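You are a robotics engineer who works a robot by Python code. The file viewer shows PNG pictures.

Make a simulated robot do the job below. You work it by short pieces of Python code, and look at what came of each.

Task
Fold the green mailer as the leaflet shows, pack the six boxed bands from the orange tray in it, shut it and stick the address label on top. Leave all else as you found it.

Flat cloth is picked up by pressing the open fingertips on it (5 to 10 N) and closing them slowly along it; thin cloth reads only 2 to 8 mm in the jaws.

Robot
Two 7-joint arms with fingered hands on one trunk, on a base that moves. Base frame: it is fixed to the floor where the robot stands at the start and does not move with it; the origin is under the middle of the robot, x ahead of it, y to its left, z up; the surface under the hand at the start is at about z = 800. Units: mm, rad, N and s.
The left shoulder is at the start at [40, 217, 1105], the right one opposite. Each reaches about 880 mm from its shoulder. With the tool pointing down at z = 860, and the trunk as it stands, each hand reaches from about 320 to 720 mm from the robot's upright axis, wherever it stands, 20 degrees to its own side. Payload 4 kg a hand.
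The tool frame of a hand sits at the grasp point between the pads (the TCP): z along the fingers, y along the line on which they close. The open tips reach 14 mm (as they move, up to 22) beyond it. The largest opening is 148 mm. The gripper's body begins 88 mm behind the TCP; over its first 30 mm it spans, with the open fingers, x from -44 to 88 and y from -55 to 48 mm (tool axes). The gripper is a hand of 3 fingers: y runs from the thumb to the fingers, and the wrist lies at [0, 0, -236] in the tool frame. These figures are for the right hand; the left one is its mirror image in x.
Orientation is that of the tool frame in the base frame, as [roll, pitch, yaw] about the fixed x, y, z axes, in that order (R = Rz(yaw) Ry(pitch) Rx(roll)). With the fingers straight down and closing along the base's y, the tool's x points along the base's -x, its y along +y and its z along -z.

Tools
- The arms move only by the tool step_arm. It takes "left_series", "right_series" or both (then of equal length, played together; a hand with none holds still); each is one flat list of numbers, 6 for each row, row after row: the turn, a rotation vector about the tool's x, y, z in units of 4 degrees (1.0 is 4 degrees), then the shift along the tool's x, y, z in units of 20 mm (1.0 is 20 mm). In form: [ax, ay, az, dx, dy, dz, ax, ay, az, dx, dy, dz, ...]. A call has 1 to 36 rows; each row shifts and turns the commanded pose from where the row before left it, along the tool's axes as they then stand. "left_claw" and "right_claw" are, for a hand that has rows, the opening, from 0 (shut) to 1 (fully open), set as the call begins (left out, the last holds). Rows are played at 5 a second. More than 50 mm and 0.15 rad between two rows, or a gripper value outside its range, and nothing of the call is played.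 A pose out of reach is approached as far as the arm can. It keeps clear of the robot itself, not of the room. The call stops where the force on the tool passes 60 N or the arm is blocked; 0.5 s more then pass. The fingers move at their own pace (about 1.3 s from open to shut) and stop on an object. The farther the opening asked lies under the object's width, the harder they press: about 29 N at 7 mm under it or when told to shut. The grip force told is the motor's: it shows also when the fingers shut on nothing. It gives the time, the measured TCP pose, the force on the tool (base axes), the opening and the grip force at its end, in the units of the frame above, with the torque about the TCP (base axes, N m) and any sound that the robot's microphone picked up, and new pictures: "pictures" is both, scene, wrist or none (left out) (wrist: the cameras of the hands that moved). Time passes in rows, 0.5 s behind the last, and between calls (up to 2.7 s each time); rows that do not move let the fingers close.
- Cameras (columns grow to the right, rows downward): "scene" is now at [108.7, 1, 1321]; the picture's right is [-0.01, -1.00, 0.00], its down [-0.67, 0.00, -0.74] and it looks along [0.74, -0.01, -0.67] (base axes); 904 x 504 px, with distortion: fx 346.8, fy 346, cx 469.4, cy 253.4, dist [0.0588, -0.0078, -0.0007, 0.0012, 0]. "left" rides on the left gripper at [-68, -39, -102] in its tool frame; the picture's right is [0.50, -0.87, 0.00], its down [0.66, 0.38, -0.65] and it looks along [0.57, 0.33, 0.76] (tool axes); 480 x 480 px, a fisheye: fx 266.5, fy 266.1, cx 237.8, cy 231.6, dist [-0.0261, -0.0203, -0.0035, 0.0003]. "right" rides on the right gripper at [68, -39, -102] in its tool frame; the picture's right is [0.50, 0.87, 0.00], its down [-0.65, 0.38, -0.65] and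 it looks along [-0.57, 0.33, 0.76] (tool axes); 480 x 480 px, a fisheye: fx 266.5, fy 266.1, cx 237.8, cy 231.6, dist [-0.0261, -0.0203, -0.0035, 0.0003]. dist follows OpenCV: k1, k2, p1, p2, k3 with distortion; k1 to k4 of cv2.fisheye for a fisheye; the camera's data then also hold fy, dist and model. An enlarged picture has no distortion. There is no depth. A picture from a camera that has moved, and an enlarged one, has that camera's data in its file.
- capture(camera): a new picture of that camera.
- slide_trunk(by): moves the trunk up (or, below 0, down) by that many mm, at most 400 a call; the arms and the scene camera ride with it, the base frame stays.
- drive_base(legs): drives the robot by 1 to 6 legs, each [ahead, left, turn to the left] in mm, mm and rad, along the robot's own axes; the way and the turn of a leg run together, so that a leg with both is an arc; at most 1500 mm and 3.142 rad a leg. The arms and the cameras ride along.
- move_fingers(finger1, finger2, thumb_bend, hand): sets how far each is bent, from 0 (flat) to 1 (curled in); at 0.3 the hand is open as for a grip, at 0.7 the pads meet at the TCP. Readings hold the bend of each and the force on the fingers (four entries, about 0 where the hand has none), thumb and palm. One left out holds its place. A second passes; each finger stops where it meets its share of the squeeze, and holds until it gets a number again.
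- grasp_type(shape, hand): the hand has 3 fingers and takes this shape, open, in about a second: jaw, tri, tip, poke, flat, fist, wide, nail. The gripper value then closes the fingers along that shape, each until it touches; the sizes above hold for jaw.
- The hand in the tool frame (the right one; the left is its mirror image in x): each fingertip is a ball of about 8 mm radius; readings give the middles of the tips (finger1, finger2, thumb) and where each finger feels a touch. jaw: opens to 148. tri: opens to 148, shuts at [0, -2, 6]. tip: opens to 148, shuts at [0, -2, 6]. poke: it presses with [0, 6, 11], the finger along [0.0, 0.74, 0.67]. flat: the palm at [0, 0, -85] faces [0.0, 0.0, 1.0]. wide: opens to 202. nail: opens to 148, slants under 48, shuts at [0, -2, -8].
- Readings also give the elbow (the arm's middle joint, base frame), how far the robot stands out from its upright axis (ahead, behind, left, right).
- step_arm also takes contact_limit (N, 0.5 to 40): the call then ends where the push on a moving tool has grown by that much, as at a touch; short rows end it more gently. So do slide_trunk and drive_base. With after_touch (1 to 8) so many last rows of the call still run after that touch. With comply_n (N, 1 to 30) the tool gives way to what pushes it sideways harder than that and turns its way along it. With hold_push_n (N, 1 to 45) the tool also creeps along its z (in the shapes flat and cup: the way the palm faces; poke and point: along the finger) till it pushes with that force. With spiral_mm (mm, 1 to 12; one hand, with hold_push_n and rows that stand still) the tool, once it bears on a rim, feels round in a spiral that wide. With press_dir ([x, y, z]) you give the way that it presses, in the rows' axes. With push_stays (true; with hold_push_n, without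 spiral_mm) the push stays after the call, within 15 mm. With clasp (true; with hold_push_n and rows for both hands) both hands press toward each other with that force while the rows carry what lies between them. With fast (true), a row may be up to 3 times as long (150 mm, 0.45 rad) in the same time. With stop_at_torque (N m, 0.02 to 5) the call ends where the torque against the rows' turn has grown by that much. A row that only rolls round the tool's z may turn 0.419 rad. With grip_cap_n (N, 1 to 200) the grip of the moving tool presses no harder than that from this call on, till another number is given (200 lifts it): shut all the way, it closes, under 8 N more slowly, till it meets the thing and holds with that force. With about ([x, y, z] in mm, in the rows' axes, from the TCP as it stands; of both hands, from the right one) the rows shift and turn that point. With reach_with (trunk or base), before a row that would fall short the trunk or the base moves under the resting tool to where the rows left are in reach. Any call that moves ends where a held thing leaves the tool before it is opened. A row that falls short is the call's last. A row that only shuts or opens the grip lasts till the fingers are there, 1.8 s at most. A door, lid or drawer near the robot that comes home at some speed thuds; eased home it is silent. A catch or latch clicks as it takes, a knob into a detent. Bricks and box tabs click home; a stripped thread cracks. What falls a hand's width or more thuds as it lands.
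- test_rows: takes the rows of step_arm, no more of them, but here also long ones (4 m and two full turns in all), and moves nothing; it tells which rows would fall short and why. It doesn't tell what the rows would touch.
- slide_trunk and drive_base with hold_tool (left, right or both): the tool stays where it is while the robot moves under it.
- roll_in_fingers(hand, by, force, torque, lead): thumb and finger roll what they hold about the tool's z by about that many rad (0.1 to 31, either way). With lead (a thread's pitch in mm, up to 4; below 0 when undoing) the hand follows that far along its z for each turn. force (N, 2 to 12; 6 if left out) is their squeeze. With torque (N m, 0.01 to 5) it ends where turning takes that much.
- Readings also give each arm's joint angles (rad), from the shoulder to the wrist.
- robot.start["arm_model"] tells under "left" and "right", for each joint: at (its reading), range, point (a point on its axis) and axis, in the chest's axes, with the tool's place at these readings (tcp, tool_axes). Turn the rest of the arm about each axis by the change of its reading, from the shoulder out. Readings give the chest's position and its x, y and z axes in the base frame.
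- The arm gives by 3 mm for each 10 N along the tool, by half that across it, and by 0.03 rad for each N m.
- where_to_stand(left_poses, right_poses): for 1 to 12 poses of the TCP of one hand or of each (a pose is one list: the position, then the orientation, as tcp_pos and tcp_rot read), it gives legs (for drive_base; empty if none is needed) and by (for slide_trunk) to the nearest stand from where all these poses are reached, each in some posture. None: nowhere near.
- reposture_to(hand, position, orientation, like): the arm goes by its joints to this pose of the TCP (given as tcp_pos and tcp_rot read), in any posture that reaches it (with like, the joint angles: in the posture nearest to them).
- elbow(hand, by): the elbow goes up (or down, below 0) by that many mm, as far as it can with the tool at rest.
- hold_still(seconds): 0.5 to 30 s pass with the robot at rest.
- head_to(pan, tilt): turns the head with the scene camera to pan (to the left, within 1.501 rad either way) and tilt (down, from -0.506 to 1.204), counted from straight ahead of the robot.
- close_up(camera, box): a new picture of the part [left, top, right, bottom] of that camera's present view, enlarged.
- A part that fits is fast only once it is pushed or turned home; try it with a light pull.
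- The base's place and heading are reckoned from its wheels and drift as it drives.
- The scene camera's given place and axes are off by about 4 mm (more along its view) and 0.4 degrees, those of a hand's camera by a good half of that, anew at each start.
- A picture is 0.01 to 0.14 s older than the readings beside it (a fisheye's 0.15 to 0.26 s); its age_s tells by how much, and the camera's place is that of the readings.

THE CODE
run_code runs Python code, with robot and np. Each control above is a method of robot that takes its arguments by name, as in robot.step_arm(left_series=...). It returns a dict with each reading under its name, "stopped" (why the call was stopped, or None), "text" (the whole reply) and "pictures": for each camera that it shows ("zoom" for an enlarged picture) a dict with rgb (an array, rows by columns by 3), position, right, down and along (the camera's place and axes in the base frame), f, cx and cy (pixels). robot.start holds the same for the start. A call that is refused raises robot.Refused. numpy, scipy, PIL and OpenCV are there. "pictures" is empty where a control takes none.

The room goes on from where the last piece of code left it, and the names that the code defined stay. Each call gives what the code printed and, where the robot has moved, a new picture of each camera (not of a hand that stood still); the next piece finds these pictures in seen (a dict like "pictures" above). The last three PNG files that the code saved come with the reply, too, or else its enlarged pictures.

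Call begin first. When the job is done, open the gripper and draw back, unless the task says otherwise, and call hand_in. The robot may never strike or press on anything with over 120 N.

Request:
begin()

```text
The code runs in /workdir/runs/start0.
t: 0.0
left_tcp_pos: [276.4, 529.1, 1026.4]
left_tcp_rot: [-3.14, -0.002, -3.14]
left_ft_force: [0.1, 0.1, 0.8]
left_wrist_torque: [-0.02, 0.01, 0.04]
left_grip_width: 148.3
left_finger_force: 0.0
left_shape: jaw
left_bend: [0.3, 0.3, 0.3]
left_finger forces: [0.1, 0.0, 0.0, 0.1, 0.1, 0.0]
left_fingertips: [[-70.6, 40.6, 5.9], [71.6, 40.9, 6.6], [-0.6, -81.5, 6.2]]
left_joint angles: [0.644, 1.868, -0.351, 1.937, -2.012, 2.208, -2.096]
left_elbow: [1.7, 570.2, 1197.4]
right_tcp_pos: [429.2, -141.6, 996.4]
right_tcp_rot: [3.141, -0.001, -3.141]
right_ft_force: [0.7, -0.2, -0.3]
right_wrist_torque: [0.0, -0.04, 0.0]
right_grip_width: 148.2
right_finger_force: 0.1
right_shape: jaw
right_bend: [0.3, 0.3, 0.3]
right_finger forces: [0.1, 0.1, 0.1, 0.0, 0.1, 0.0]
right_fingertips: [[70.5, 41.8, 6.0], [-70.8, 41.1, 6.4], [0.6, -81.5, 6.1]]
right_joint angles: [1.733, 0.611, -1.349, 1.965, -2.143, 2.269, 2.149]
right_elbow: [348.7, -401.2, 1163.8]
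trunk travel left (down, up): [-275.0, 231.0]
robot x, y, heading: [1.8, 0.8, 0.003]
stands out: [512.0, 276.0, 639.0, 469.0]
chest position: [4.2, 2.5, 1104.7]
chest axes: [[1.0, 0.0, -0.0032], [0.0, 1.0, -0.0014], [0.0032, 0.0014, 1.0]]
head pan, tilt: [-0.009, 0.735]
at 0 s; pictures: scene, right, left
```

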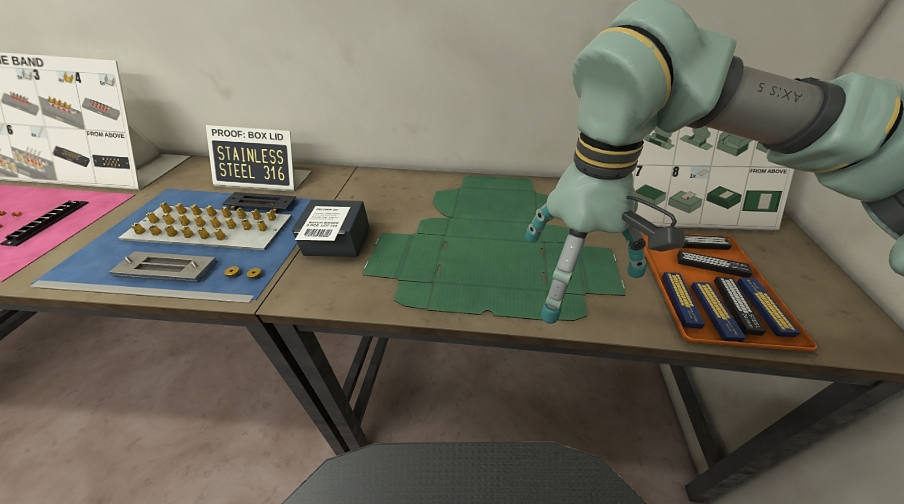

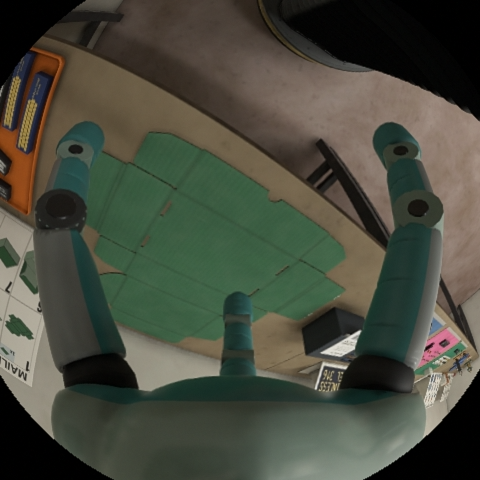

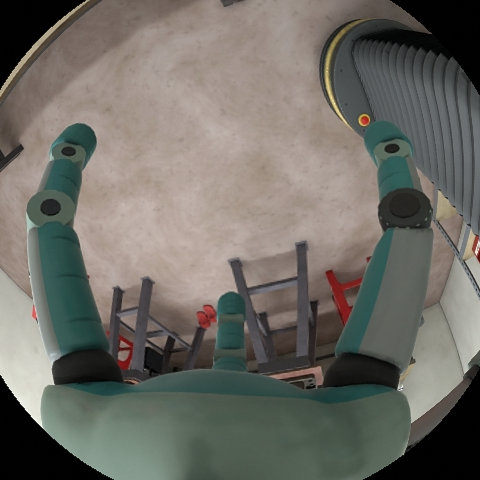

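```python
import json
print(robot.start.keys())
print({k:(v if k!='rgb' else v.shape) for k,v in robot.start['pictures']['scene'].items()})
print({k:(v if k!='rgb' else v.shape) for k,v in robot.start['pictures']['right'].items()})
print(robot.start['arm_model'])
r=robot.close_up(camera='scene',box=[340,150,660,340])
print(r['text'])
print({k:(v if k!='rgb' else v.shape) for k,v in r['pictures']['zoom'].items()})
r=robot.close_up(camera='scene',box=[620,100,840,360])
r=robot.close_up(camera='scene',box=[270,180,400,280])
```

```text
dict_keys(['stopped', 'text', 't', 'left_tcp_pos', 'left_tcp_rot', 'left_ft_force', 'left_wrist_torque', 'left_grip_width', 'left_finger_force', 'left_shape', 'left_bend', 'left_finger forces', 'left_fingertips', 'left_joint angles', 'left_elbow', 'right_tcp_pos', 'right_tcp_rot', 'right_ft_force', 'right_wrist_torque', 'right_grip_width', 'right_finger_force', 'right_shape', 'right_bend', 'right_finger forces', 'right_fingertips', 'right_joint angles', 'right_elbow', 'trunk travel left (down, up)', 'robot x, y, heading', 'stands out', 'chest position', 'chest axes', 'head pan, tilt', 'pictures', 'arm_model'])
{'position': array([1.087e+02, 1.000e+00, 1.321e+03]), 'right': array([-0.0087, -1.    ,  0.0014]), 'down': array([-0.6722,  0.0048, -0.7404]), 'along': array([ 0.7403, -0.0074, -0.6722]), 'f': 346.8, 'cx': 469.4, 'cy': 253.4, 'fy': 346.0, 'dist': array([ 0.0588, -0.0078, -0.0007,  0.0012,  0.    ]), 'model': 'radial', 'age_s': 0.054, 'rgb': (504, 904, 3)}
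{'position': array([ 360.7, -178.2, 1099.3]), 'right': array([-5.017e-01,  8.650e-01,  7.000e-04]), 'down': array([0.6555, 0.3797, 0.6528]), 'along': array([ 0.5644,  0.328 , -0.7575]), 'f': 266.5, 'cx': 237.8, 'cy': 231.6, 'fy': 266.1, 'dist': array([-0.0261, -0.0203, -0.0035,  0.0003]), 'model': 'fisheye', 'age_s': 0.202, 'rgb': (480, 480, 3)}
{'left': {'at': [0.64455, 1.86785, -0.35046, 1.93644, -2.01306, 2.20767, -2.09597], 'range': [[-1.15192, 2.96706], [-0.40143, 2.56563], [-2.56563, 2.56563], [0.03491, 2.51327], [-2.86234, 2.86234], [-2.86234, 2.86234], [-3.00197, 3.00197]], 'point': [[36.5, 144.9, 1.1], [36.5, 215.1, 1.2], [17.1, 319.8, 27.0], [0.5, 567.2, 96.1], [89.9, 573.0, 123.9], [268.9, 526.1, 161.8], [269.2, 526.2, 106.8]], 'axis': [[0.0, -1.0, -0.0014], [0.7975, -0.0008, 0.6034], [0.1766, -0.9559, -0.2348], [0.268, 0.2762, -0.923], [-0.9476, 0.2483, -0.2008], [-0.4374, 0.7484, 0.4986], [-0.0057, -0.0012, 1.0]], 'slides': [False, False, False, False, False, False, False], 'tcp': [270.3, 526.4, -73.9], 'tool_axes': [[-1.0, -0.0005, -0.0057], [-0.0005, 1.0, 0.0012], [0.0057, 0.0012, -1.0]]}, 'right': {'at': [1.73381, 0.61139, -1.34931, 1.96489, -2.14292, 2.2691, 2.14763], 'range': [[-1.15192, 2.96706], [-0.40143, 2.56563], [-2.56563, 2.56563], [0.03491, 2.51327], [-2.86234, 2.86234], [-2.86234, 2.86234], [-3.00197, 3.00197]], 'point': [[36.5, -147.9, 0.7], [36.5, -218.1, 0.6], [125.0, -281.0, 15.4], [347.0, -403.8, 59.1], [390.1, -325.3, 87.3], [421.5, -144.4, 131.7], [421.8, -144.3, 76.7]], 'axis': [[0.0, -1.0, -0.0014], [0.1654, 0.0013, -0.9862], [0.8076, -0.5742, 0.1346], [-0.2857, -0.1811, 0.9411], [0.1663, 0.9577, 0.2348], [-0.47, 0.7267, -0.501], [0.005, 0.0021, -1.0]], 'slides': [False, False, False, False, False, False, False], 'tcp': [422.7, -143.9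, -104.0], 'tool_axes': [[-1.0, -0.0004, -0.005], [-0.0004, 1.0, 0.0021], [0.005, 0.0021, -1.0]]}}
2.67 times; it has an f, cx and cy of its own
{'position': array([1.087e+02, 1.000e+00, 1.321e+03]), 'right': array([-0.0087, -1.    ,  0.0014]), 'down': array([-0.6722,  0.0048, -0.7404]), 'along': array([ 0.7403, -0.0074, -0.6722]), 'f': 926.9, 'cx': 373.5, 'cy': 275.3, 'age_s': 0.054, 'rgb': (506, 904, 3)}
at 0 s; pictures: 002_zoom.png, 003_zoom.png, 004_zoom.png
```

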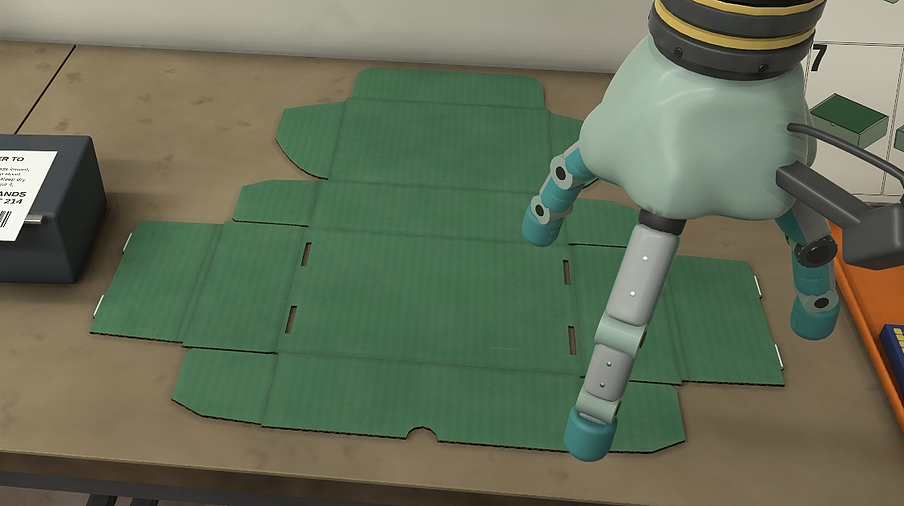

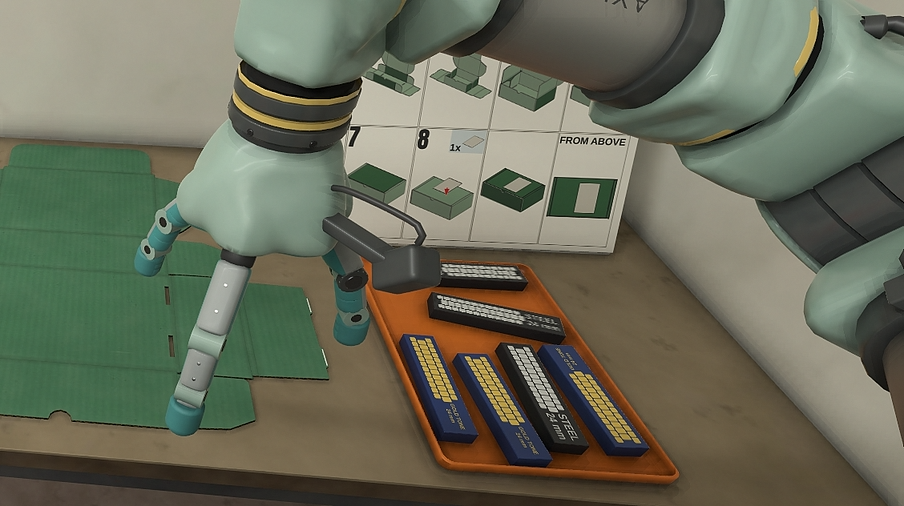

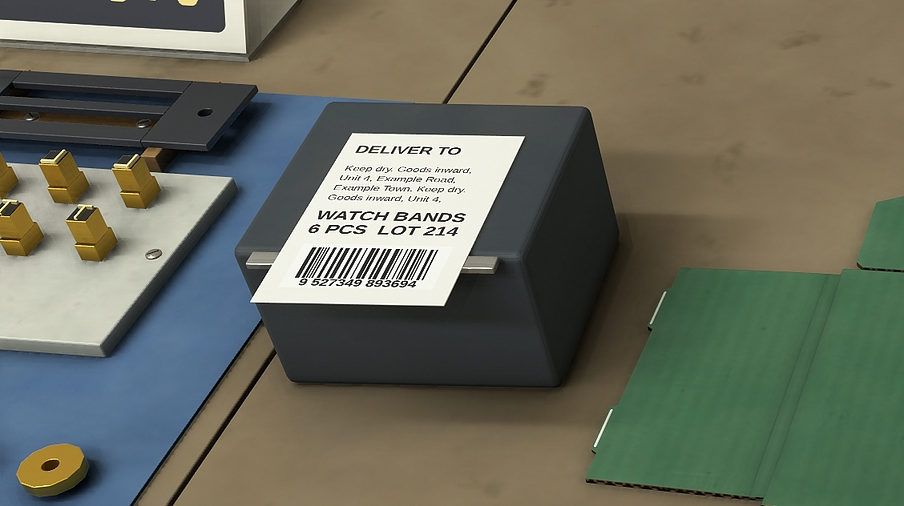

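```python
import cv2, time
from scipy.spatial.transform import Rotation as Rot, Slerp
from PIL import Image
np.set_printoptions(precision=2, suppress=True, linewidth=160)
S={'last':robot.start}
def upd(r):
    if 'left_tcp_pos' in r or 'right_tcp_pos' in r:
        d=dict(S['last']); d.update(r); S['last']=d
    return r
def pose(h):
    r=S['last']; return np.array(r[h+'_tcp_pos'],float), Rot.from_euler('xyz',r[h+'_tcp_rot']).as_matrix()
def brief(r,hs=('left','right')):
    print('t',r.get('t'),'stopped:',r.get('stopped'))
    for h in hs:
        if h+'_tcp_pos' in r:
            print(' ',h,'pos',np.array(r[h+'_tcp_pos']),'rot',np.round(r[h+'_tcp_rot'],3).tolist(),'F',np.array(r[h+'_ft_force']),'w',r[h+'_grip_width'],'gf',r[h+'_finger_force'],'ff',r.get(h+'_finger forces'))
    for k in r:
        if 'sound' in k or 'heard' in k or 'note' in k: print('  ',k,r[k])
def rows_between(p0,R0,p1,R1,n=None,step=30,astep=0.12):
    rv=Rot.from_matrix(R0.T@R1).as_rotvec()
    if n is None: n=max(1,int(np.ceil(np.linalg.norm(p1-p0)/step)),int(np.ceil(np.linalg.norm(rv)/astep)))
    rows=[];R=R0.copy()
    for i in range(n):
        d=R.T@((p1-p0)/n)
        rows.append(list(rv/n/np.radians(4))+list(d/20))
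        R=R@Rot.from_rotvec(rv/n).as_matrix()
    return rows
def flat(rows): return [float(x) for r in rows for x in r]
RD=np.diag([-1.,1,-1])
def Rz(a): return Rot.from_euler('z',a,degrees=True).as_matrix()
def Ry(a): return Rot.from_euler('y',a,degrees=True).as_matrix()
def Rx(a): return Rot.from_euler('x',a,degrees=True).as_matrix()
p,R=pose('right')
rows=rows_between(p,R,np.array([280,-480,1050.]),RD)
r=robot.test_rows(right_series=flat(rows)); print(r['text'])
r=upd(robot.step_arm(right_series=flat(rows))); print(r['text'])
```

```text
right hand would fall short: row 13 (row 13: joint 1, 6 at its end (1 is at the shoulder); short by 13.0 mm and 0.0 rad; another posture of the arm reaches the last pose; with reach_with the robot looks for a place from which the rows are in reach)
right fingertips at the last pose, as now bent (base frame): [[208.0, -439.0, 1045.0], [350.0, -439.0, 1045.0], [279.0, -562.0, 1045.0]]
t: 3.9
left_tcp_pos: [276.6, 528.0, 1026.3]
left_tcp_rot: [-3.14, -0.003, -3.14]
left_ft_force: [-1.0, -0.3, 1.1]
left_wrist_torque: [-0.03, -0.04, 0.03]
left_grip_width: 148.3
left_finger_force: 0.1
left_shape: jaw
left_bend: [0.3, 0.3, 0.3]
left_finger forces: [0.0, 0.1, 0.1, 0.1, 0.0, 0.0]
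left_fingertips: [[-70.6, 40.6, 5.9], [71.6, 40.9, 6.6], [-0.6, -81.5, 6.2]]
left_joint angles: [0.635, 1.866, -0.344, 1.932, -2.014, 2.21, -2.098]
left_elbow: [5.2, 568.4, 1196.7]
right_tcp_pos: [285.7, -468.8, 1048.9]
right_tcp_rot: [3.141, -0.001, -3.141]
right_ft_force: [-0.3, -0.4, 0.1]
right_wrist_torque: [-0.02, 0.0, 0.01]
right_grip_width: 148.2
right_finger_force: 0.0
right_shape: jaw
right_bend: [0.3, 0.3, 0.3]
right_finger forces: [0.1, 0.0, 0.0, 0.0, 0.0, 0.0]
right_fingertips: [[70.5, 41.8, 6.0], [-70.8, 41.1, 6.4], [0.6, -81.5, 6.1]]
right_joint angles: [2.932, 1.508, -2.33, 2.042, -2.529, 2.887, 0.846]
right_elbow: [72.4, -581.7, 1146.4]
right hand out of reach, approached as far as the arm can: row 13 (row 13: joint 1, 6 at its end (1 is at the shoulder); short by 15.0 mm and 0.0 rad)
right joints allow a turn about the tool's z of: [2.094, -3.84]
trunk travel left (down, up): [-275.0, 231.0]
robot x, y, heading: [1.8, 0.8, 0.003]
stands out: [371.0, 276.0, 638.0, 647.0]
chest position: [1.7, 0.1, 1103.8]
chest axes: [[1.0, 0.0, -0.002], [0.0, 1.0, -0.0001], [0.002, 0.0001, 1.0]]
head pan, tilt: [-0.009, 0.735]
at 4 s; pictures: scene, right
```

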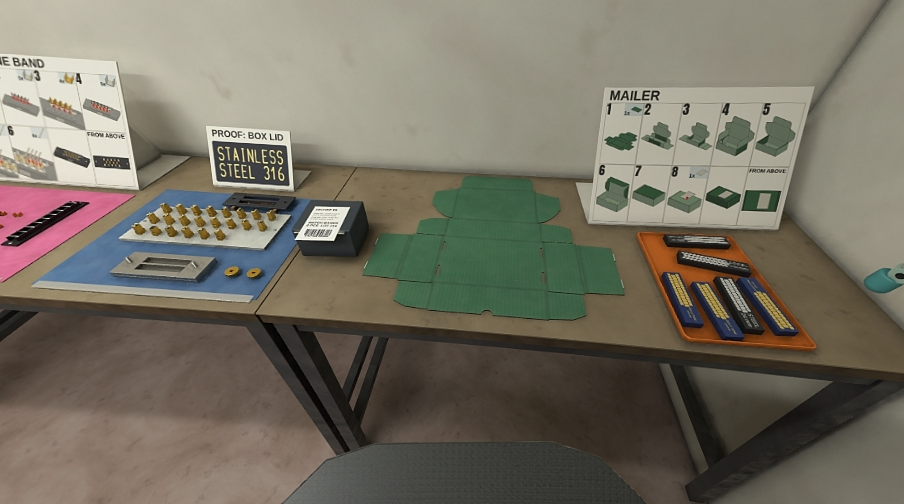

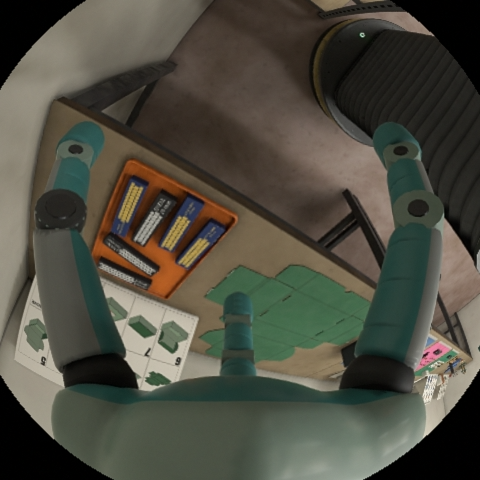

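```python
r=robot.close_up(camera='scene',box=[585,80,820,235])
r=robot.close_up(camera='scene',box=[595,98,725,168])
r=robot.close_up(camera='scene',box=[680,98,815,168])
```

```text
at 4 s; pictures: 008_zoom.png, 009_zoom.png, 010_zoom.png
```

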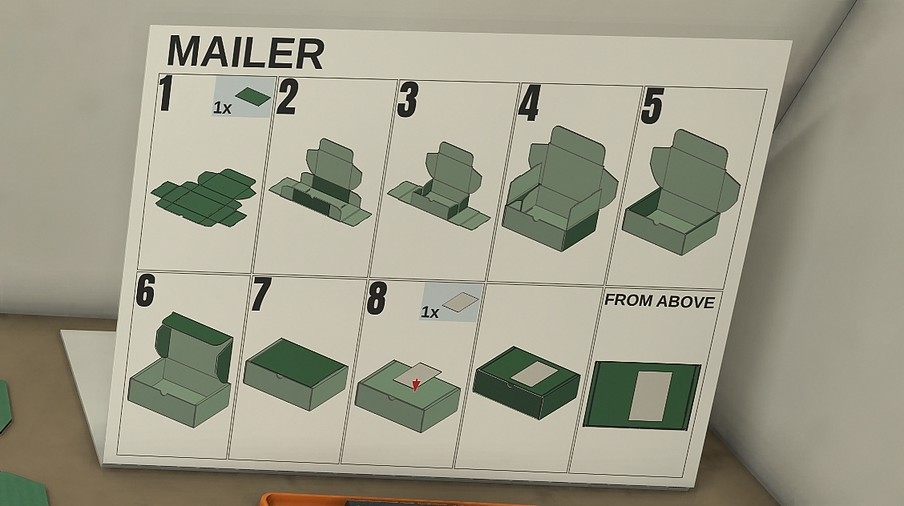

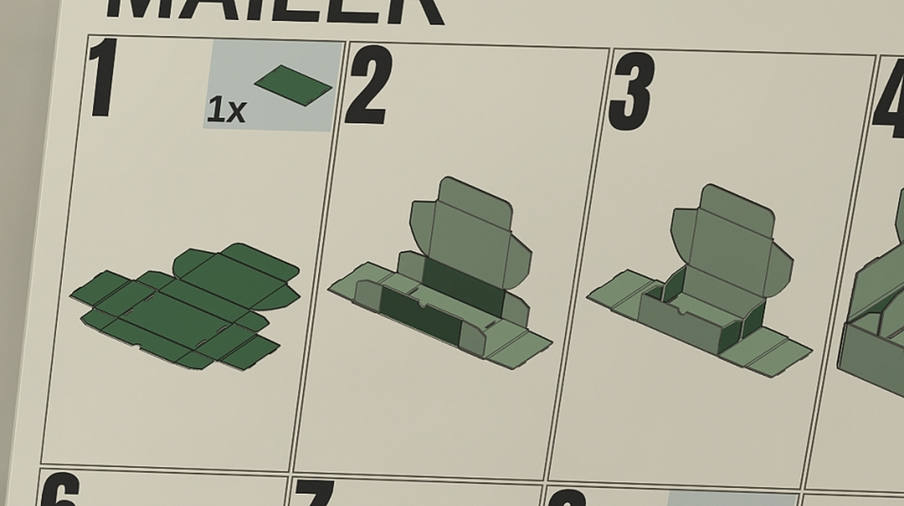

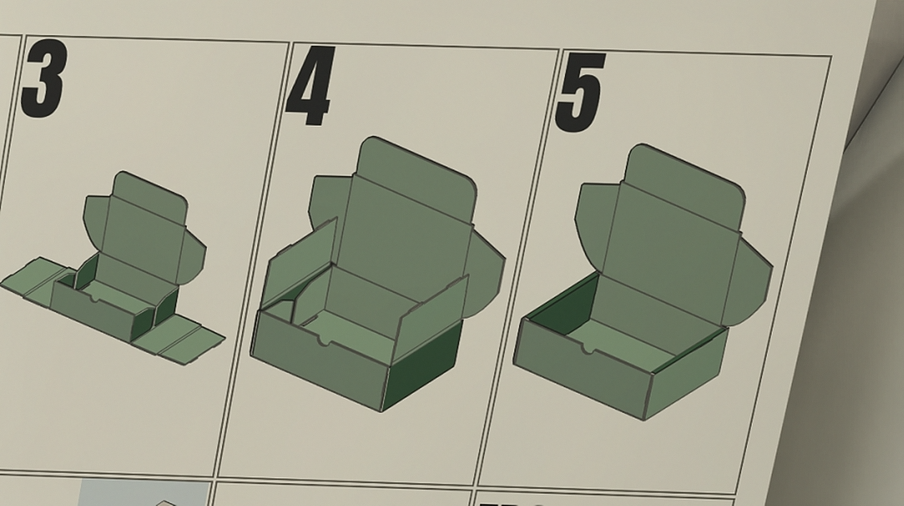

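```python
r=robot.close_up(camera='scene',box=[585,158,715,228])
r=robot.close_up(camera='scene',box=[670,158,800,228])
r=robot.close_up(camera='scene',box=[350,165,640,330]); Z0=r['pictures']['zoom']
```

```text
at 4 s; pictures: 011_zoom.png, 012_zoom.png, 013_zoom.png
```

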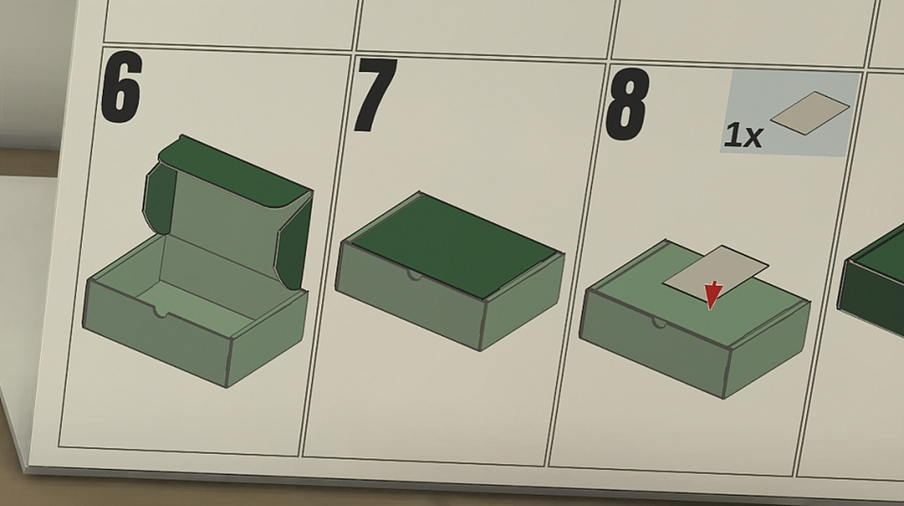

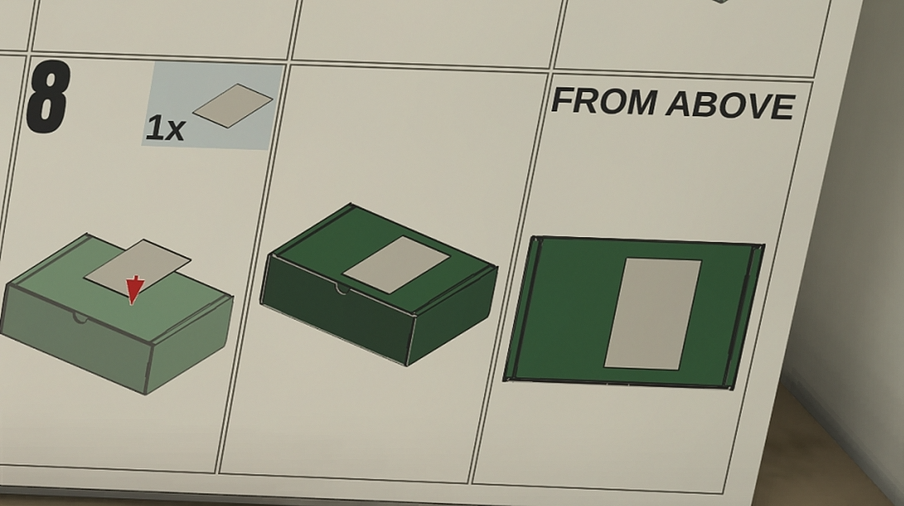

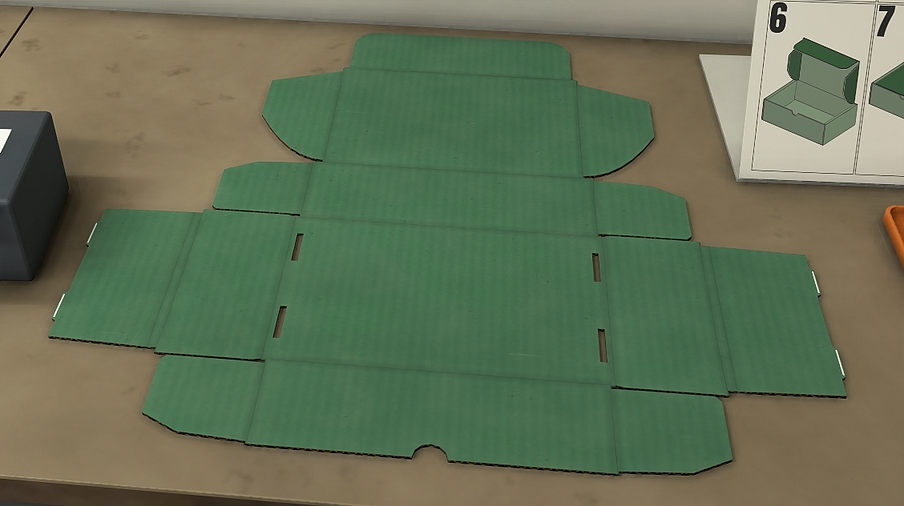

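```python
def ray(cam,u,v):
    fx=cam['f'];fy=cam.get('fy',fx)
    K=np.array([[fx,0,cam['cx']],[0,fy,cam['cy']],[0,0,1.]])
    pt=np.array([[[u,v]]],float)
    if cam.get('model')=='fisheye':
        xd,yd=(u-cam['cx'])/fx,(v-cam['cy'])/fy
        td=np.hypot(xd,yd);k=cam['dist'];t=td
        for _ in range(20):
            f=t*(1+k[0]*t**2+k[1]*t**4+k[2]*t**6+k[3]*t**8)-td
            df=1+3*k[0]*t**2+5*k[1]*t**4+7*k[2]*t**6+9*k[3]*t**8
            t-=f/df
        d=np.array([np.sin(t)*xd/max(td,1e-9),np.sin(t)*yd/max(td,1e-9),np.cos(t)])
    elif 'dist' in cam and cam['dist'] is not None:
        x,y=cv2.undistortPoints(pt,K,np.array(cam['dist'],float))[0,0]; d=np.array([x,y,1])
    else:
        d=np.array([(u-cam['cx'])/fx,(v-cam['cy'])/fy,1])
    w=d[0]*np.array(cam['right'])+d[1]*np.array(cam['down'])+d[2]*np.array(cam['along'])
    return np.array(cam['position'],float),w/np.linalg.norm(w)
def bp(cam,u,v,z):
    o,w=ray(cam,u,v); return o+w*(z-o[2])/w[2]
def proj(cam,P):
    P=np.atleast_2d(np.array(P,float))-cam['position']
    c=np.stack([P@cam['right'],P@cam['down'],P@cam['along']],1)
    fx=cam['f'];fy=cam.get('fy',fx)
    if cam.get('model')=='fisheye':
        rr=np.hypot(c[:,0],c[:,1]);t=np.arctan2(rr,c[:,2]);k=cam['dist']
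        td=t*(1+k[0]*t**2+k[1]*t**4+k[2]*t**6+k[3]*t**8)
        x=c[:,0]/rr*td;y=c[:,1]/rr*td
    else:
        x=c[:,0]/c[:,2];y=c[:,1]/c[:,2]
        if 'dist' in cam and cam['dist'] is not None:
            k=cam['dist'];r2=x*x+y*y;g=1+k[0]*r2+k[1]*r2**2+k[4]*r2**3
            x,y=x*g+2*k[2]*x*y+k[3]*(r2+2*x*x),y*g+k[2]*(r2+2*y*y)+2*k[3]*x*y
    return np.stack([fx*x+cam['cx'],fy*y+cam['cy']],1)
def tri(obs):
    A=np.zeros((3,3));b=np.zeros(3)
    for cam,u,v in obs:
        o,w=ray(cam,u,v);M=np.eye(3)-np.outer(w,w);A+=M;b+=M@o
    P=np.linalg.solve(A,b)
    return P,[np.linalg.norm(np.cross(P-ray(c,u,v)[0],ray(c,u,v)[1])) for c,u,v in obs]
def ortho(cam,x0,x1,y0,y1,z,s=2,grid=50,name='o.png'):
    xs=np.arange(x1,x0,-1/s);ys=np.arange(y1,y0,-1/s)
    X,Y=np.meshgrid(xs,ys,indexing='ij')
    uv=proj(cam,np.stack([X.ravel(),Y.ravel(),np.full(X.size,z)],1)).astype(np.float32)
    im=cv2.remap(np.ascontiguousarray(cam['rgb']),uv[:,0].reshape(X.shape),uv[:,1].reshape(X.shape),cv2.INTER_CUBIC)
    if grid:
        for x in range(int(np.ceil(x0/grid))*grid,int(x1),grid):
            i=int(round((x1-x)*s));cv2.line(im,(0,i),(8,i),(255,255,0),1);cv2.putText(im,str(x),(10,i+4),0,0.4,(255,255,0),1)
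            for y in range(int(np.ceil(y0/grid))*grid,int(y1),grid):
                cv2.drawMarker(im,(int(round((y1-y)*s)),i),(255,255,0),0,5,1)
        for y in range(int(np.ceil(y0/grid))*grid,int(y1),grid):
            j=int(round((y1-y)*s));cv2.putText(im,str(y),(j-12,12),0,0.4,(255,255,0),1)
    if name: Image.fromarray(im).save(name)
    return im
ortho(Z0,380,900,-320,200,803,2)
sc=robot.capture(camera='scene')['pictures']['scene']
ortho(sc,250,1000,-850,500,800,0.9,100,'o2.png')
```

```text
at 4 s; pictures: o.png, o2.png
```

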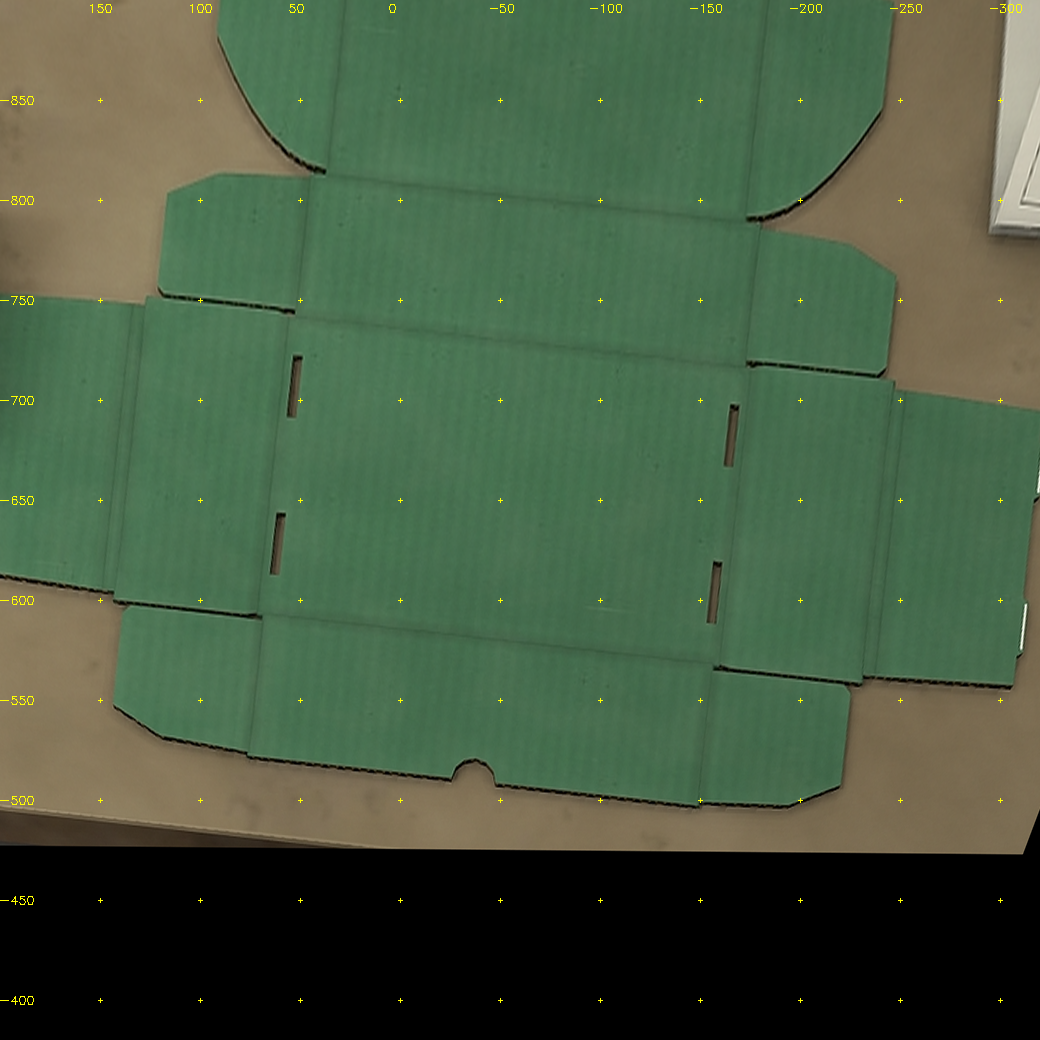

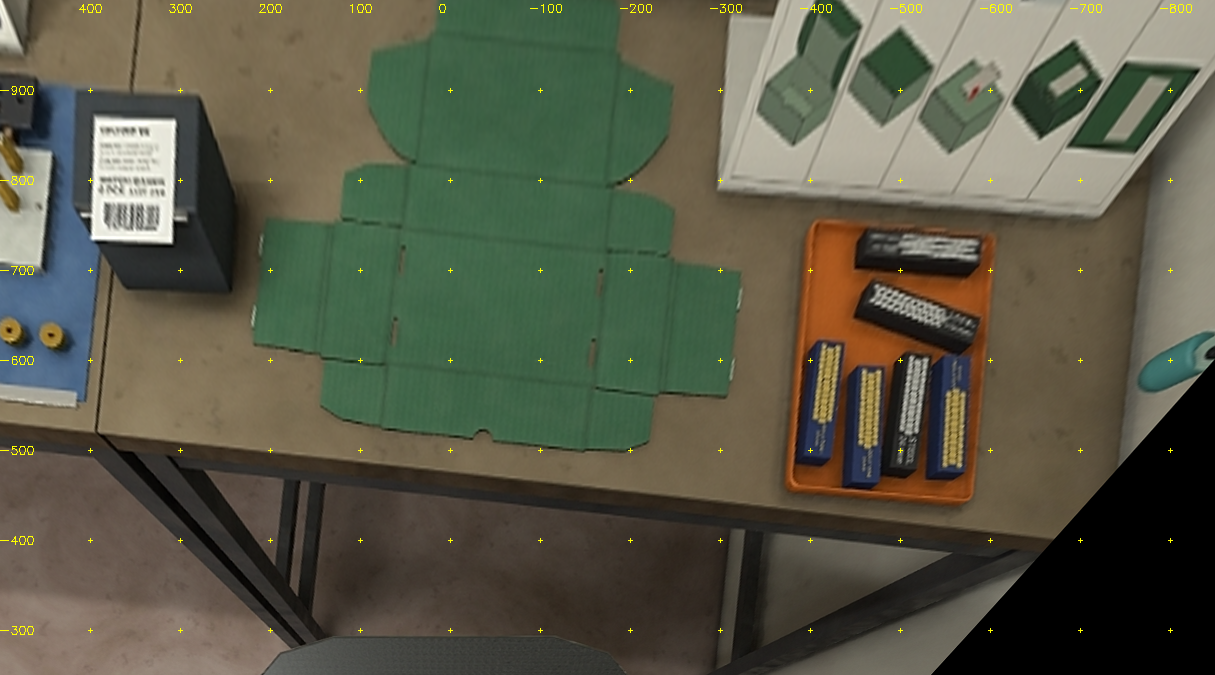

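```python
def move(h,p1,R1=None,claw=None,n=None,step=30,astep=0.12,tail=0,test=True,show=True,**kw):
    p,R=pose(h)
    if R1 is None: R1=R
    rows=rows_between(p,R,np.array(p1,float),R1,n,step,astep)+[[0]*6]*tail
    r=None
    for i in range(0,len(rows),36):
        a={h+'_series':flat(rows[i:i+36])}
        if test:
            t=robot.test_rows(**a)['text']
            if 'short' in t: print('TEST:',t); return None
        if claw is not None: a[h+'_claw']=claw
        r=upd(robot.step_arm(**a,**kw))
        if r['stopped']: break
    if show: brief(r,(h,))
    for l in r['text'].split('\n'):
        if any(k in l for k in ('reach','sound','heard','stop','click','thud')): print('   >>',l)
    return r
r=move('right',[430,-200,1020],RD)
print(r['text'])
```

```text
t 7.3 stopped: None
  right pos [ 429.2 -199.3 1019.4] rot [-3.14, -0.001, -3.141] F [0.7 0.3 0.3] w 148.2 gf 0.2 ff [0.0, 0.1, 0.1, 0.0, 0.0, 0.1]
t: 7.3
left_tcp_pos: [276.5, 529.4, 1026.6]
left_tcp_rot: [-3.14, -0.003, -3.14]
left_ft_force: [-0.5, -0.5, -0.5]
left_wrist_torque: [0.0, 0.01, -0.02]
left_grip_width: 148.3
left_finger_force: 0.1
left_shape: jaw
left_bend: [0.3, 0.3, 0.3]
left_finger forces: [0.0, 0.1, 0.1, 0.1, 0.1, 0.1]
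left_fingertips: [[-70.6, 40.6, 5.9], [71.6, 40.9, 6.6], [-0.6, -81.5, 6.2]]
left_joint angles: [0.641, 1.868, -0.346, 1.934, -2.014, 2.21, -2.1]
left_elbow: [4.4, 569.6, 1200.7]
right_tcp_pos: [429.2, -199.3, 1019.4]
right_tcp_rot: [-3.14, -0.001, -3.141]
right_ft_force: [0.7, 0.3, 0.3]
right_wrist_torque: [-0.04, 0.0, -0.01]
right_grip_width: 148.2
right_finger_force: 0.2
right_shape: jaw
right_bend: [0.3, 0.3, 0.3]
right_finger forces: [0.0, 0.1, 0.1, 0.0, 0.0, 0.1]
right_fingertips: [[70.5, 41.8, 6.0], [-70.8, 41.1, 6.4], [0.6, -81.5, 6.1]]
right_joint angles: [2.058, 0.757, -1.724, 1.951, -1.824, 1.972, 2.1]
right_elbow: [295.1, -443.2, 1235.3]
right joints allow a turn about the tool's z of: [0.873, -5.061]
trunk travel left (down, up): [-275.0, 231.0]
robot x, y, heading: [1.8, 0.8, 0.003]
stands out: [513.0, 276.0, 639.0, 512.0]
chest position: [3.6, 0.3, 1103.6]
chest axes: [[1.0, 0.0, -0.0029], [0.0, 1.0, -0.001], [0.0029, 0.001, 1.0]]
head pan, tilt: [-0.009, 0.735]
at 7 s; pictures: scene, right
```

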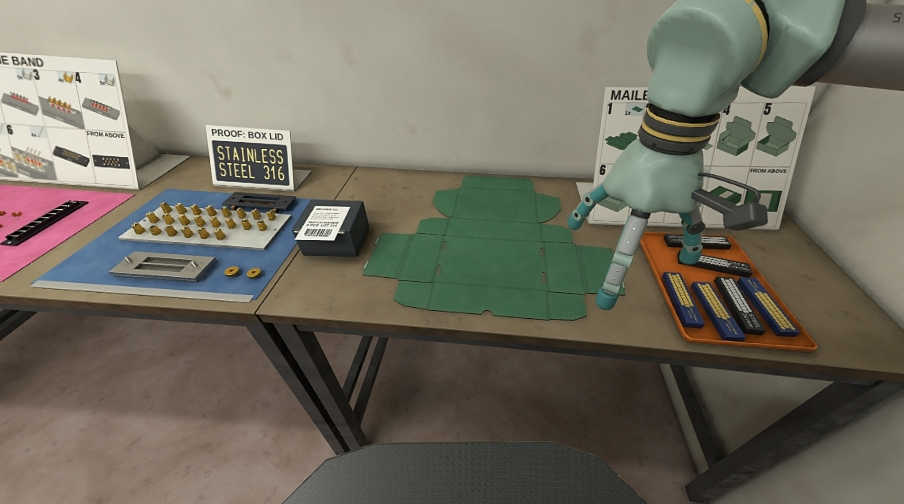

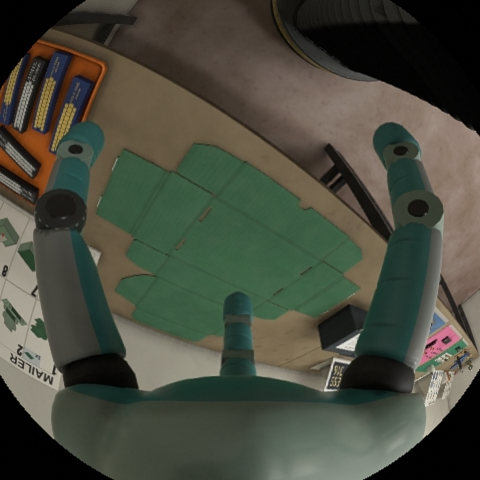

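```python
def RfromXZ(x,z):
    z=np.array(z,float);z/=np.linalg.norm(z);x=np.array(x,float);x-=z*(x@z);x/=np.linalg.norm(x)
    return np.stack([x,np.cross(z,x),z],1)
Rv=RfromXZ([-0.85,0,0.52],[0,1,0])
r=move('right',[440,20,1100],Rv)
def fing(r,h): print(r[h+'_shape'],'bend',r[h+'_bend'],'tips',r[h+'_fingertips'],'w',r[h+'_grip_width'])
if r:
    ims=[]
    for sh in ['jaw','poke','flat','fist','nail']:
        r=upd(robot.grasp_type(shape=sh,hand='right')); fing(r,'right')
        z=robot.close_up(camera='scene',box=[400,110,700,280])['pictures']['zoom']; ims.append(z['rgb'])
    r=upd(robot.step_arm(right_series=[0]*18,right_claw=0.25)); fing(r,'right')
    z=robot.close_up(camera='scene',box=[400,110,700,280])['pictures']['zoom']; ims.append(z['rgb'])
    Image.fromarray(np.vstack([np.hstack(ims[0:2]),np.hstack(ims[2:4]),np.hstack(ims[4:6])])).resize((1350,1134)).save('a.png')
```

```text
t 10.7 stopped: None
  right pos [ 440.    21.1 1101.4] rot [1.57, -0.551, 3.141] F [ 0.3 -0.4 -0.4] w 148.2 gf 0.2 ff [0.0, 0.0, 0.0, 0.1, 0.0, 0.0]
jaw bend [0.3, 0.3, 0.3] tips [[70.5, 41.8, 6.0], [-70.8, 41.1, 6.4], [0.6, -81.5, 6.1]] w 148.2
poke bend [0.78, 0.78, 0.94] tips [[15.1, 7.4, -29.7], [-15.0, 8.2, -29.4], [0.3, 5.0, 4.6]] w 0.0
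flat bend [0.61, 0.6, 0.82] tips [[12.5, 12.6, 13.9], [-16.1, 9.1, 14.9], [-0.6, 33.7, -10.4]] w 142.1
fist bend [0.88, 0.99, 1.0] tips [[-16.6, -10.2, -20.1], [14.8, -18.9, -43.2], [-0.6, 37.2, -41.2]] w 0.1
nail bend [0.38, 0.4, 0.26] tips [[56.9, 31.5, 11.6], [-55.8, 28.4, 10.3], [0.1, -69.4, 9.6]] w 146.4
nail bend [0.65, 0.64, 0.54] tips [[23.3, 13.3, -8.0], [-22.4, 13.1, -7.3], [-0.6, -26.2, -7.7]] w 36.9
at 19 s; pictures: scene, right, a.png
```

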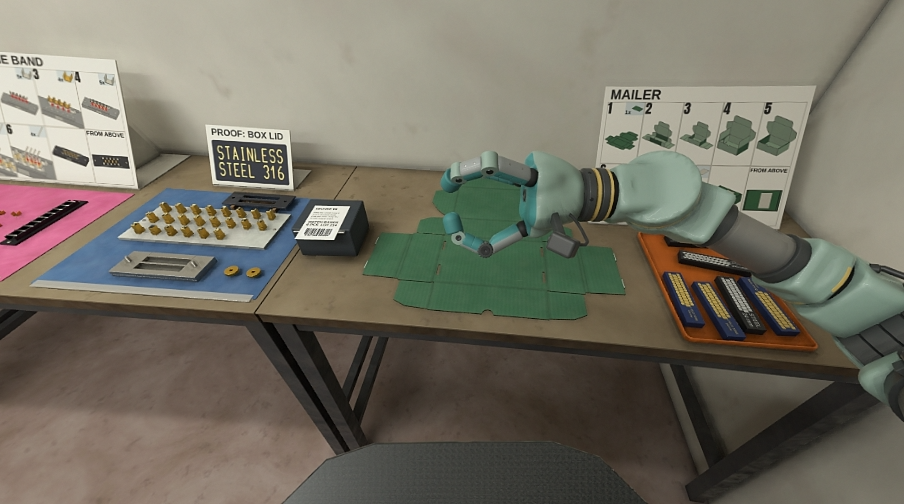

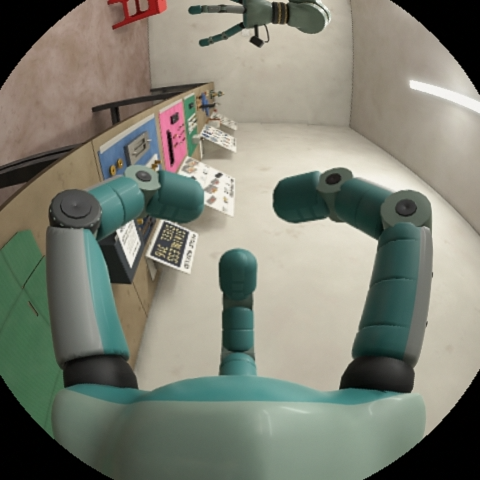

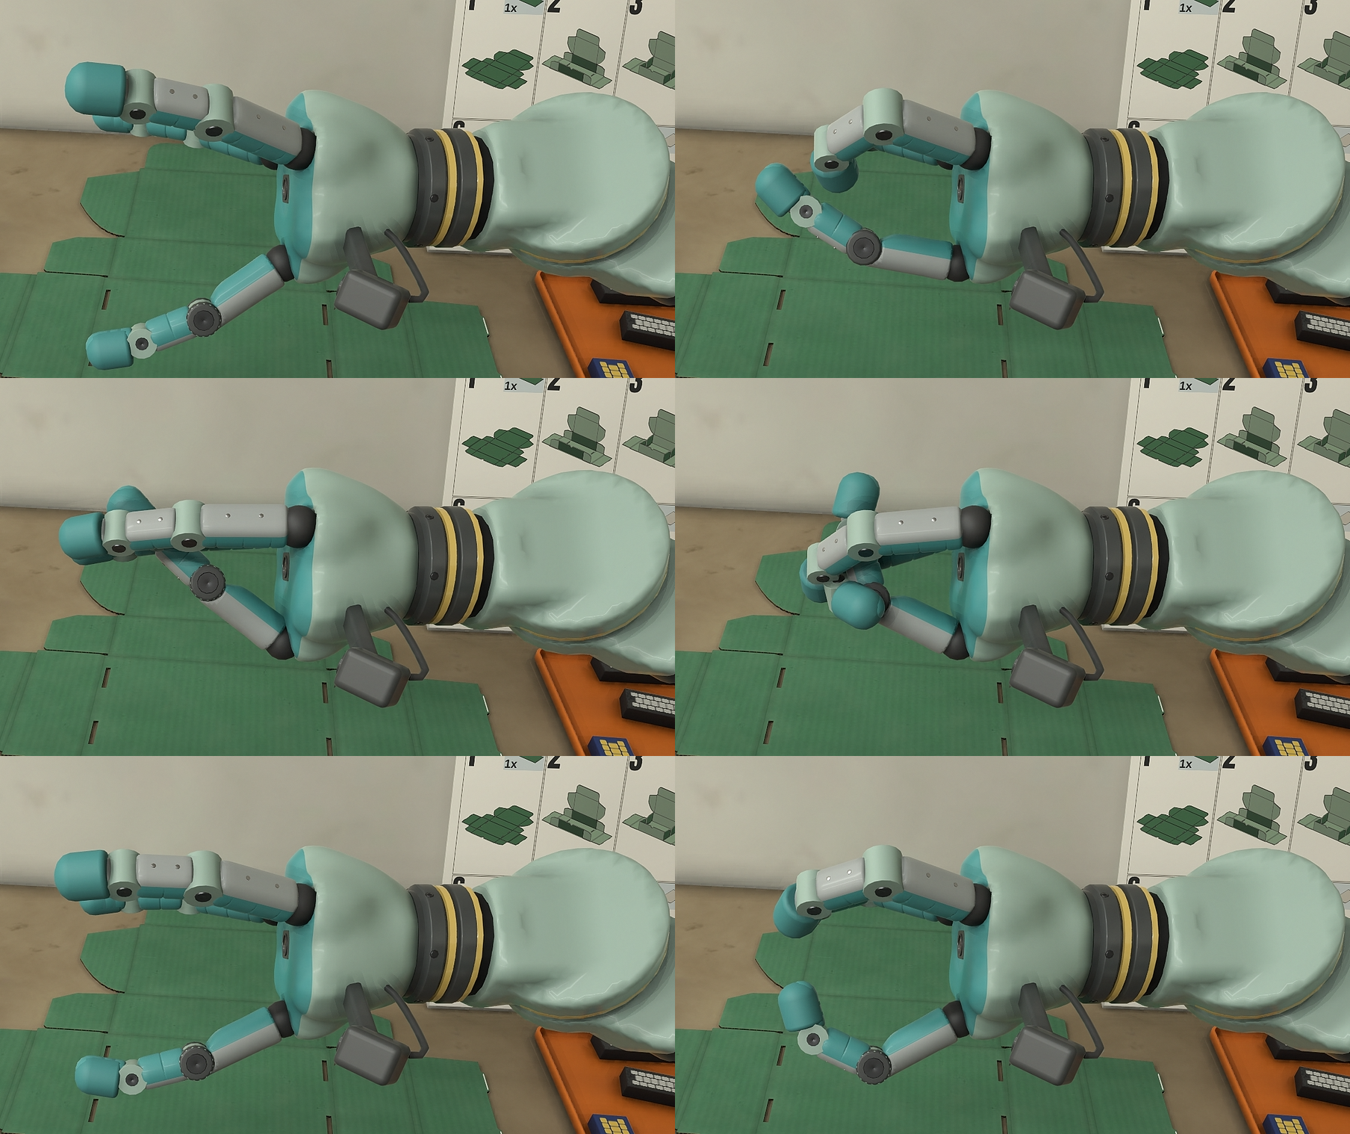

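```python
ims=[]
def snap():
    z=robot.close_up(camera='scene',box=[380,90,700,320])['pictures']['zoom']; ims.append(z['rgb']); return z
z=robot.close_up(camera='scene',box=[425,150,525,265])
r=upd(robot.grasp_type(shape='jaw',hand='right'))
JAW={}
for c in [0.75,0.5,0.3,0.15,0.0]:
    r=upd(robot.step_arm(right_series=[0]*18,right_claw=c)); print(c,end=' '); fing(r,'right'); JAW[c]=r['right_fingertips']
    if c in (0.3,0.0): snap()
r=upd(robot.step_arm(right_series=[0]*18,right_claw=1))
for b in [(0,0,0),(0,0,0.15),(0,0,0.5),(0,0,0.6),(0,0,0.7),(0,0,0.85),(0,0,0.3),(1,1,0.3),(0.9,0.9,0.5)]:
    r=upd(robot.move_fingers(finger1=b[0],finger2=b[1],thumb_bend=b[2],hand='right')); r=upd(robot.hold_still(seconds=0.6)); print(b,end=' '); fing(r,'right')
    if b in [(0,0,0),(0,0,0.6),(1,1,0.3),(0.9,0.9,0.5)]: snap()
Image.fromarray(np.vstack([np.hstack(ims[0:2]),np.hstack(ims[2:4]),np.hstack(ims[4:6])])).resize((1350,1134)).save('a.png')
Image.fromarray(z['pictures']['zoom']['rgb']).save('b.png')
```

```text
0.75 jaw bend [0.4, 0.4, 0.4] tips [[54.9, 31.8, 6.3], [-55.2, 32.4, 6.2], [0.1, -63.0, 5.9]] w 110.4
0.5 jaw bend [0.5, 0.5, 0.5] tips [[38.1, 21.9, 6.0], [-37.6, 21.5, 6.0], [0.4, -45.5, 6.2]] w 73.5
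0.3 jaw bend [0.59, 0.58, 0.58] tips [[25.0, 15.4, 6.0], [-26.1, 15.4, 6.6], [-0.1, -30.1, 4.9]] w 43.4
0.15 jaw bend [0.64, 0.64, 0.64] tips [[15.7, 9.1, 5.7], [-15.9, 9.0, 5.9], [-0.3, -18.5, 5.8]] w 21.2
0.0 jaw bend [0.7, 0.71, 0.7] tips [[5.2, 3.6, 5.3], [-5.7, 4.6, 5.7], [0.4, -4.3, 5.5]] w 0.0
(0, 0, 0) fingers bend [0.04, 0.01, 0.02] tips [[95.5, 55.5, -11.9], [-96.9, 55.7, -13.4], [-0.4, -111.6, -14.1]] w 177.2
(0, 0, 0.15) fingers bend [0.05, 0.01, 0.1] tips [[95.5, 55.5, -11.9], [-96.9, 55.7, -13.4], [0.3, -99.0, -2.7]] w 166.1
(0, 0, 0.5) fingers bend [0.05, 0.01, 0.07] tips [[95.5, 55.5, -11.9], [-96.9, 55.7, -13.4], [0.4, -78.3, 8.1]] w 150.3
(0, 0, 0.6) fingers bend [0.05, 0.01, 0.16] tips [[95.5, 55.5, -11.9], [-96.9, 55.7, -13.4], [-0.3, -54.0, 14.4]] w 132.0
(0, 0, 0.7) fingers bend [0.05, 0.01, 0.31] tips [[95.5, 55.5, -11.9], [-96.9, 55.7, -13.4], [0.4, -18.8, 11.5]] w 108.1
(0, 0, 0.85) fingers bend [0.05, 0.01, 0.86] tips [[95.5, 55.5, -11.9], [-96.9, 55.7, -13.4], [0.1, 15.4, -13.6]] w 88.0
(0, 0, 0.3) fingers bend [0.05, 0.01, 0.07] tips [[95.5, 55.5, -11.9], [-96.9, 55.7, -13.4], [-0.3, -82.0, 5.8]] w 152.9
(1, 1, 0.3) fingers bend [0.73, 0.72, 0.3] tips [[4.6, 0.9, -0.6], [-6.5, -0.2, 1.9], [0.0, -85.3, 6.2]] w 71.0
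(0.9, 0.9, 0.5) fingers bend [0.75, 0.75, 0.5] tips [[4.3, -5.3, -4.2], [-5.1, -5.5, -1.9], [-0.6, -45.2, 5.5]] w 26.8
at 46 s; pictures: scene, right, a.png, b.png
```

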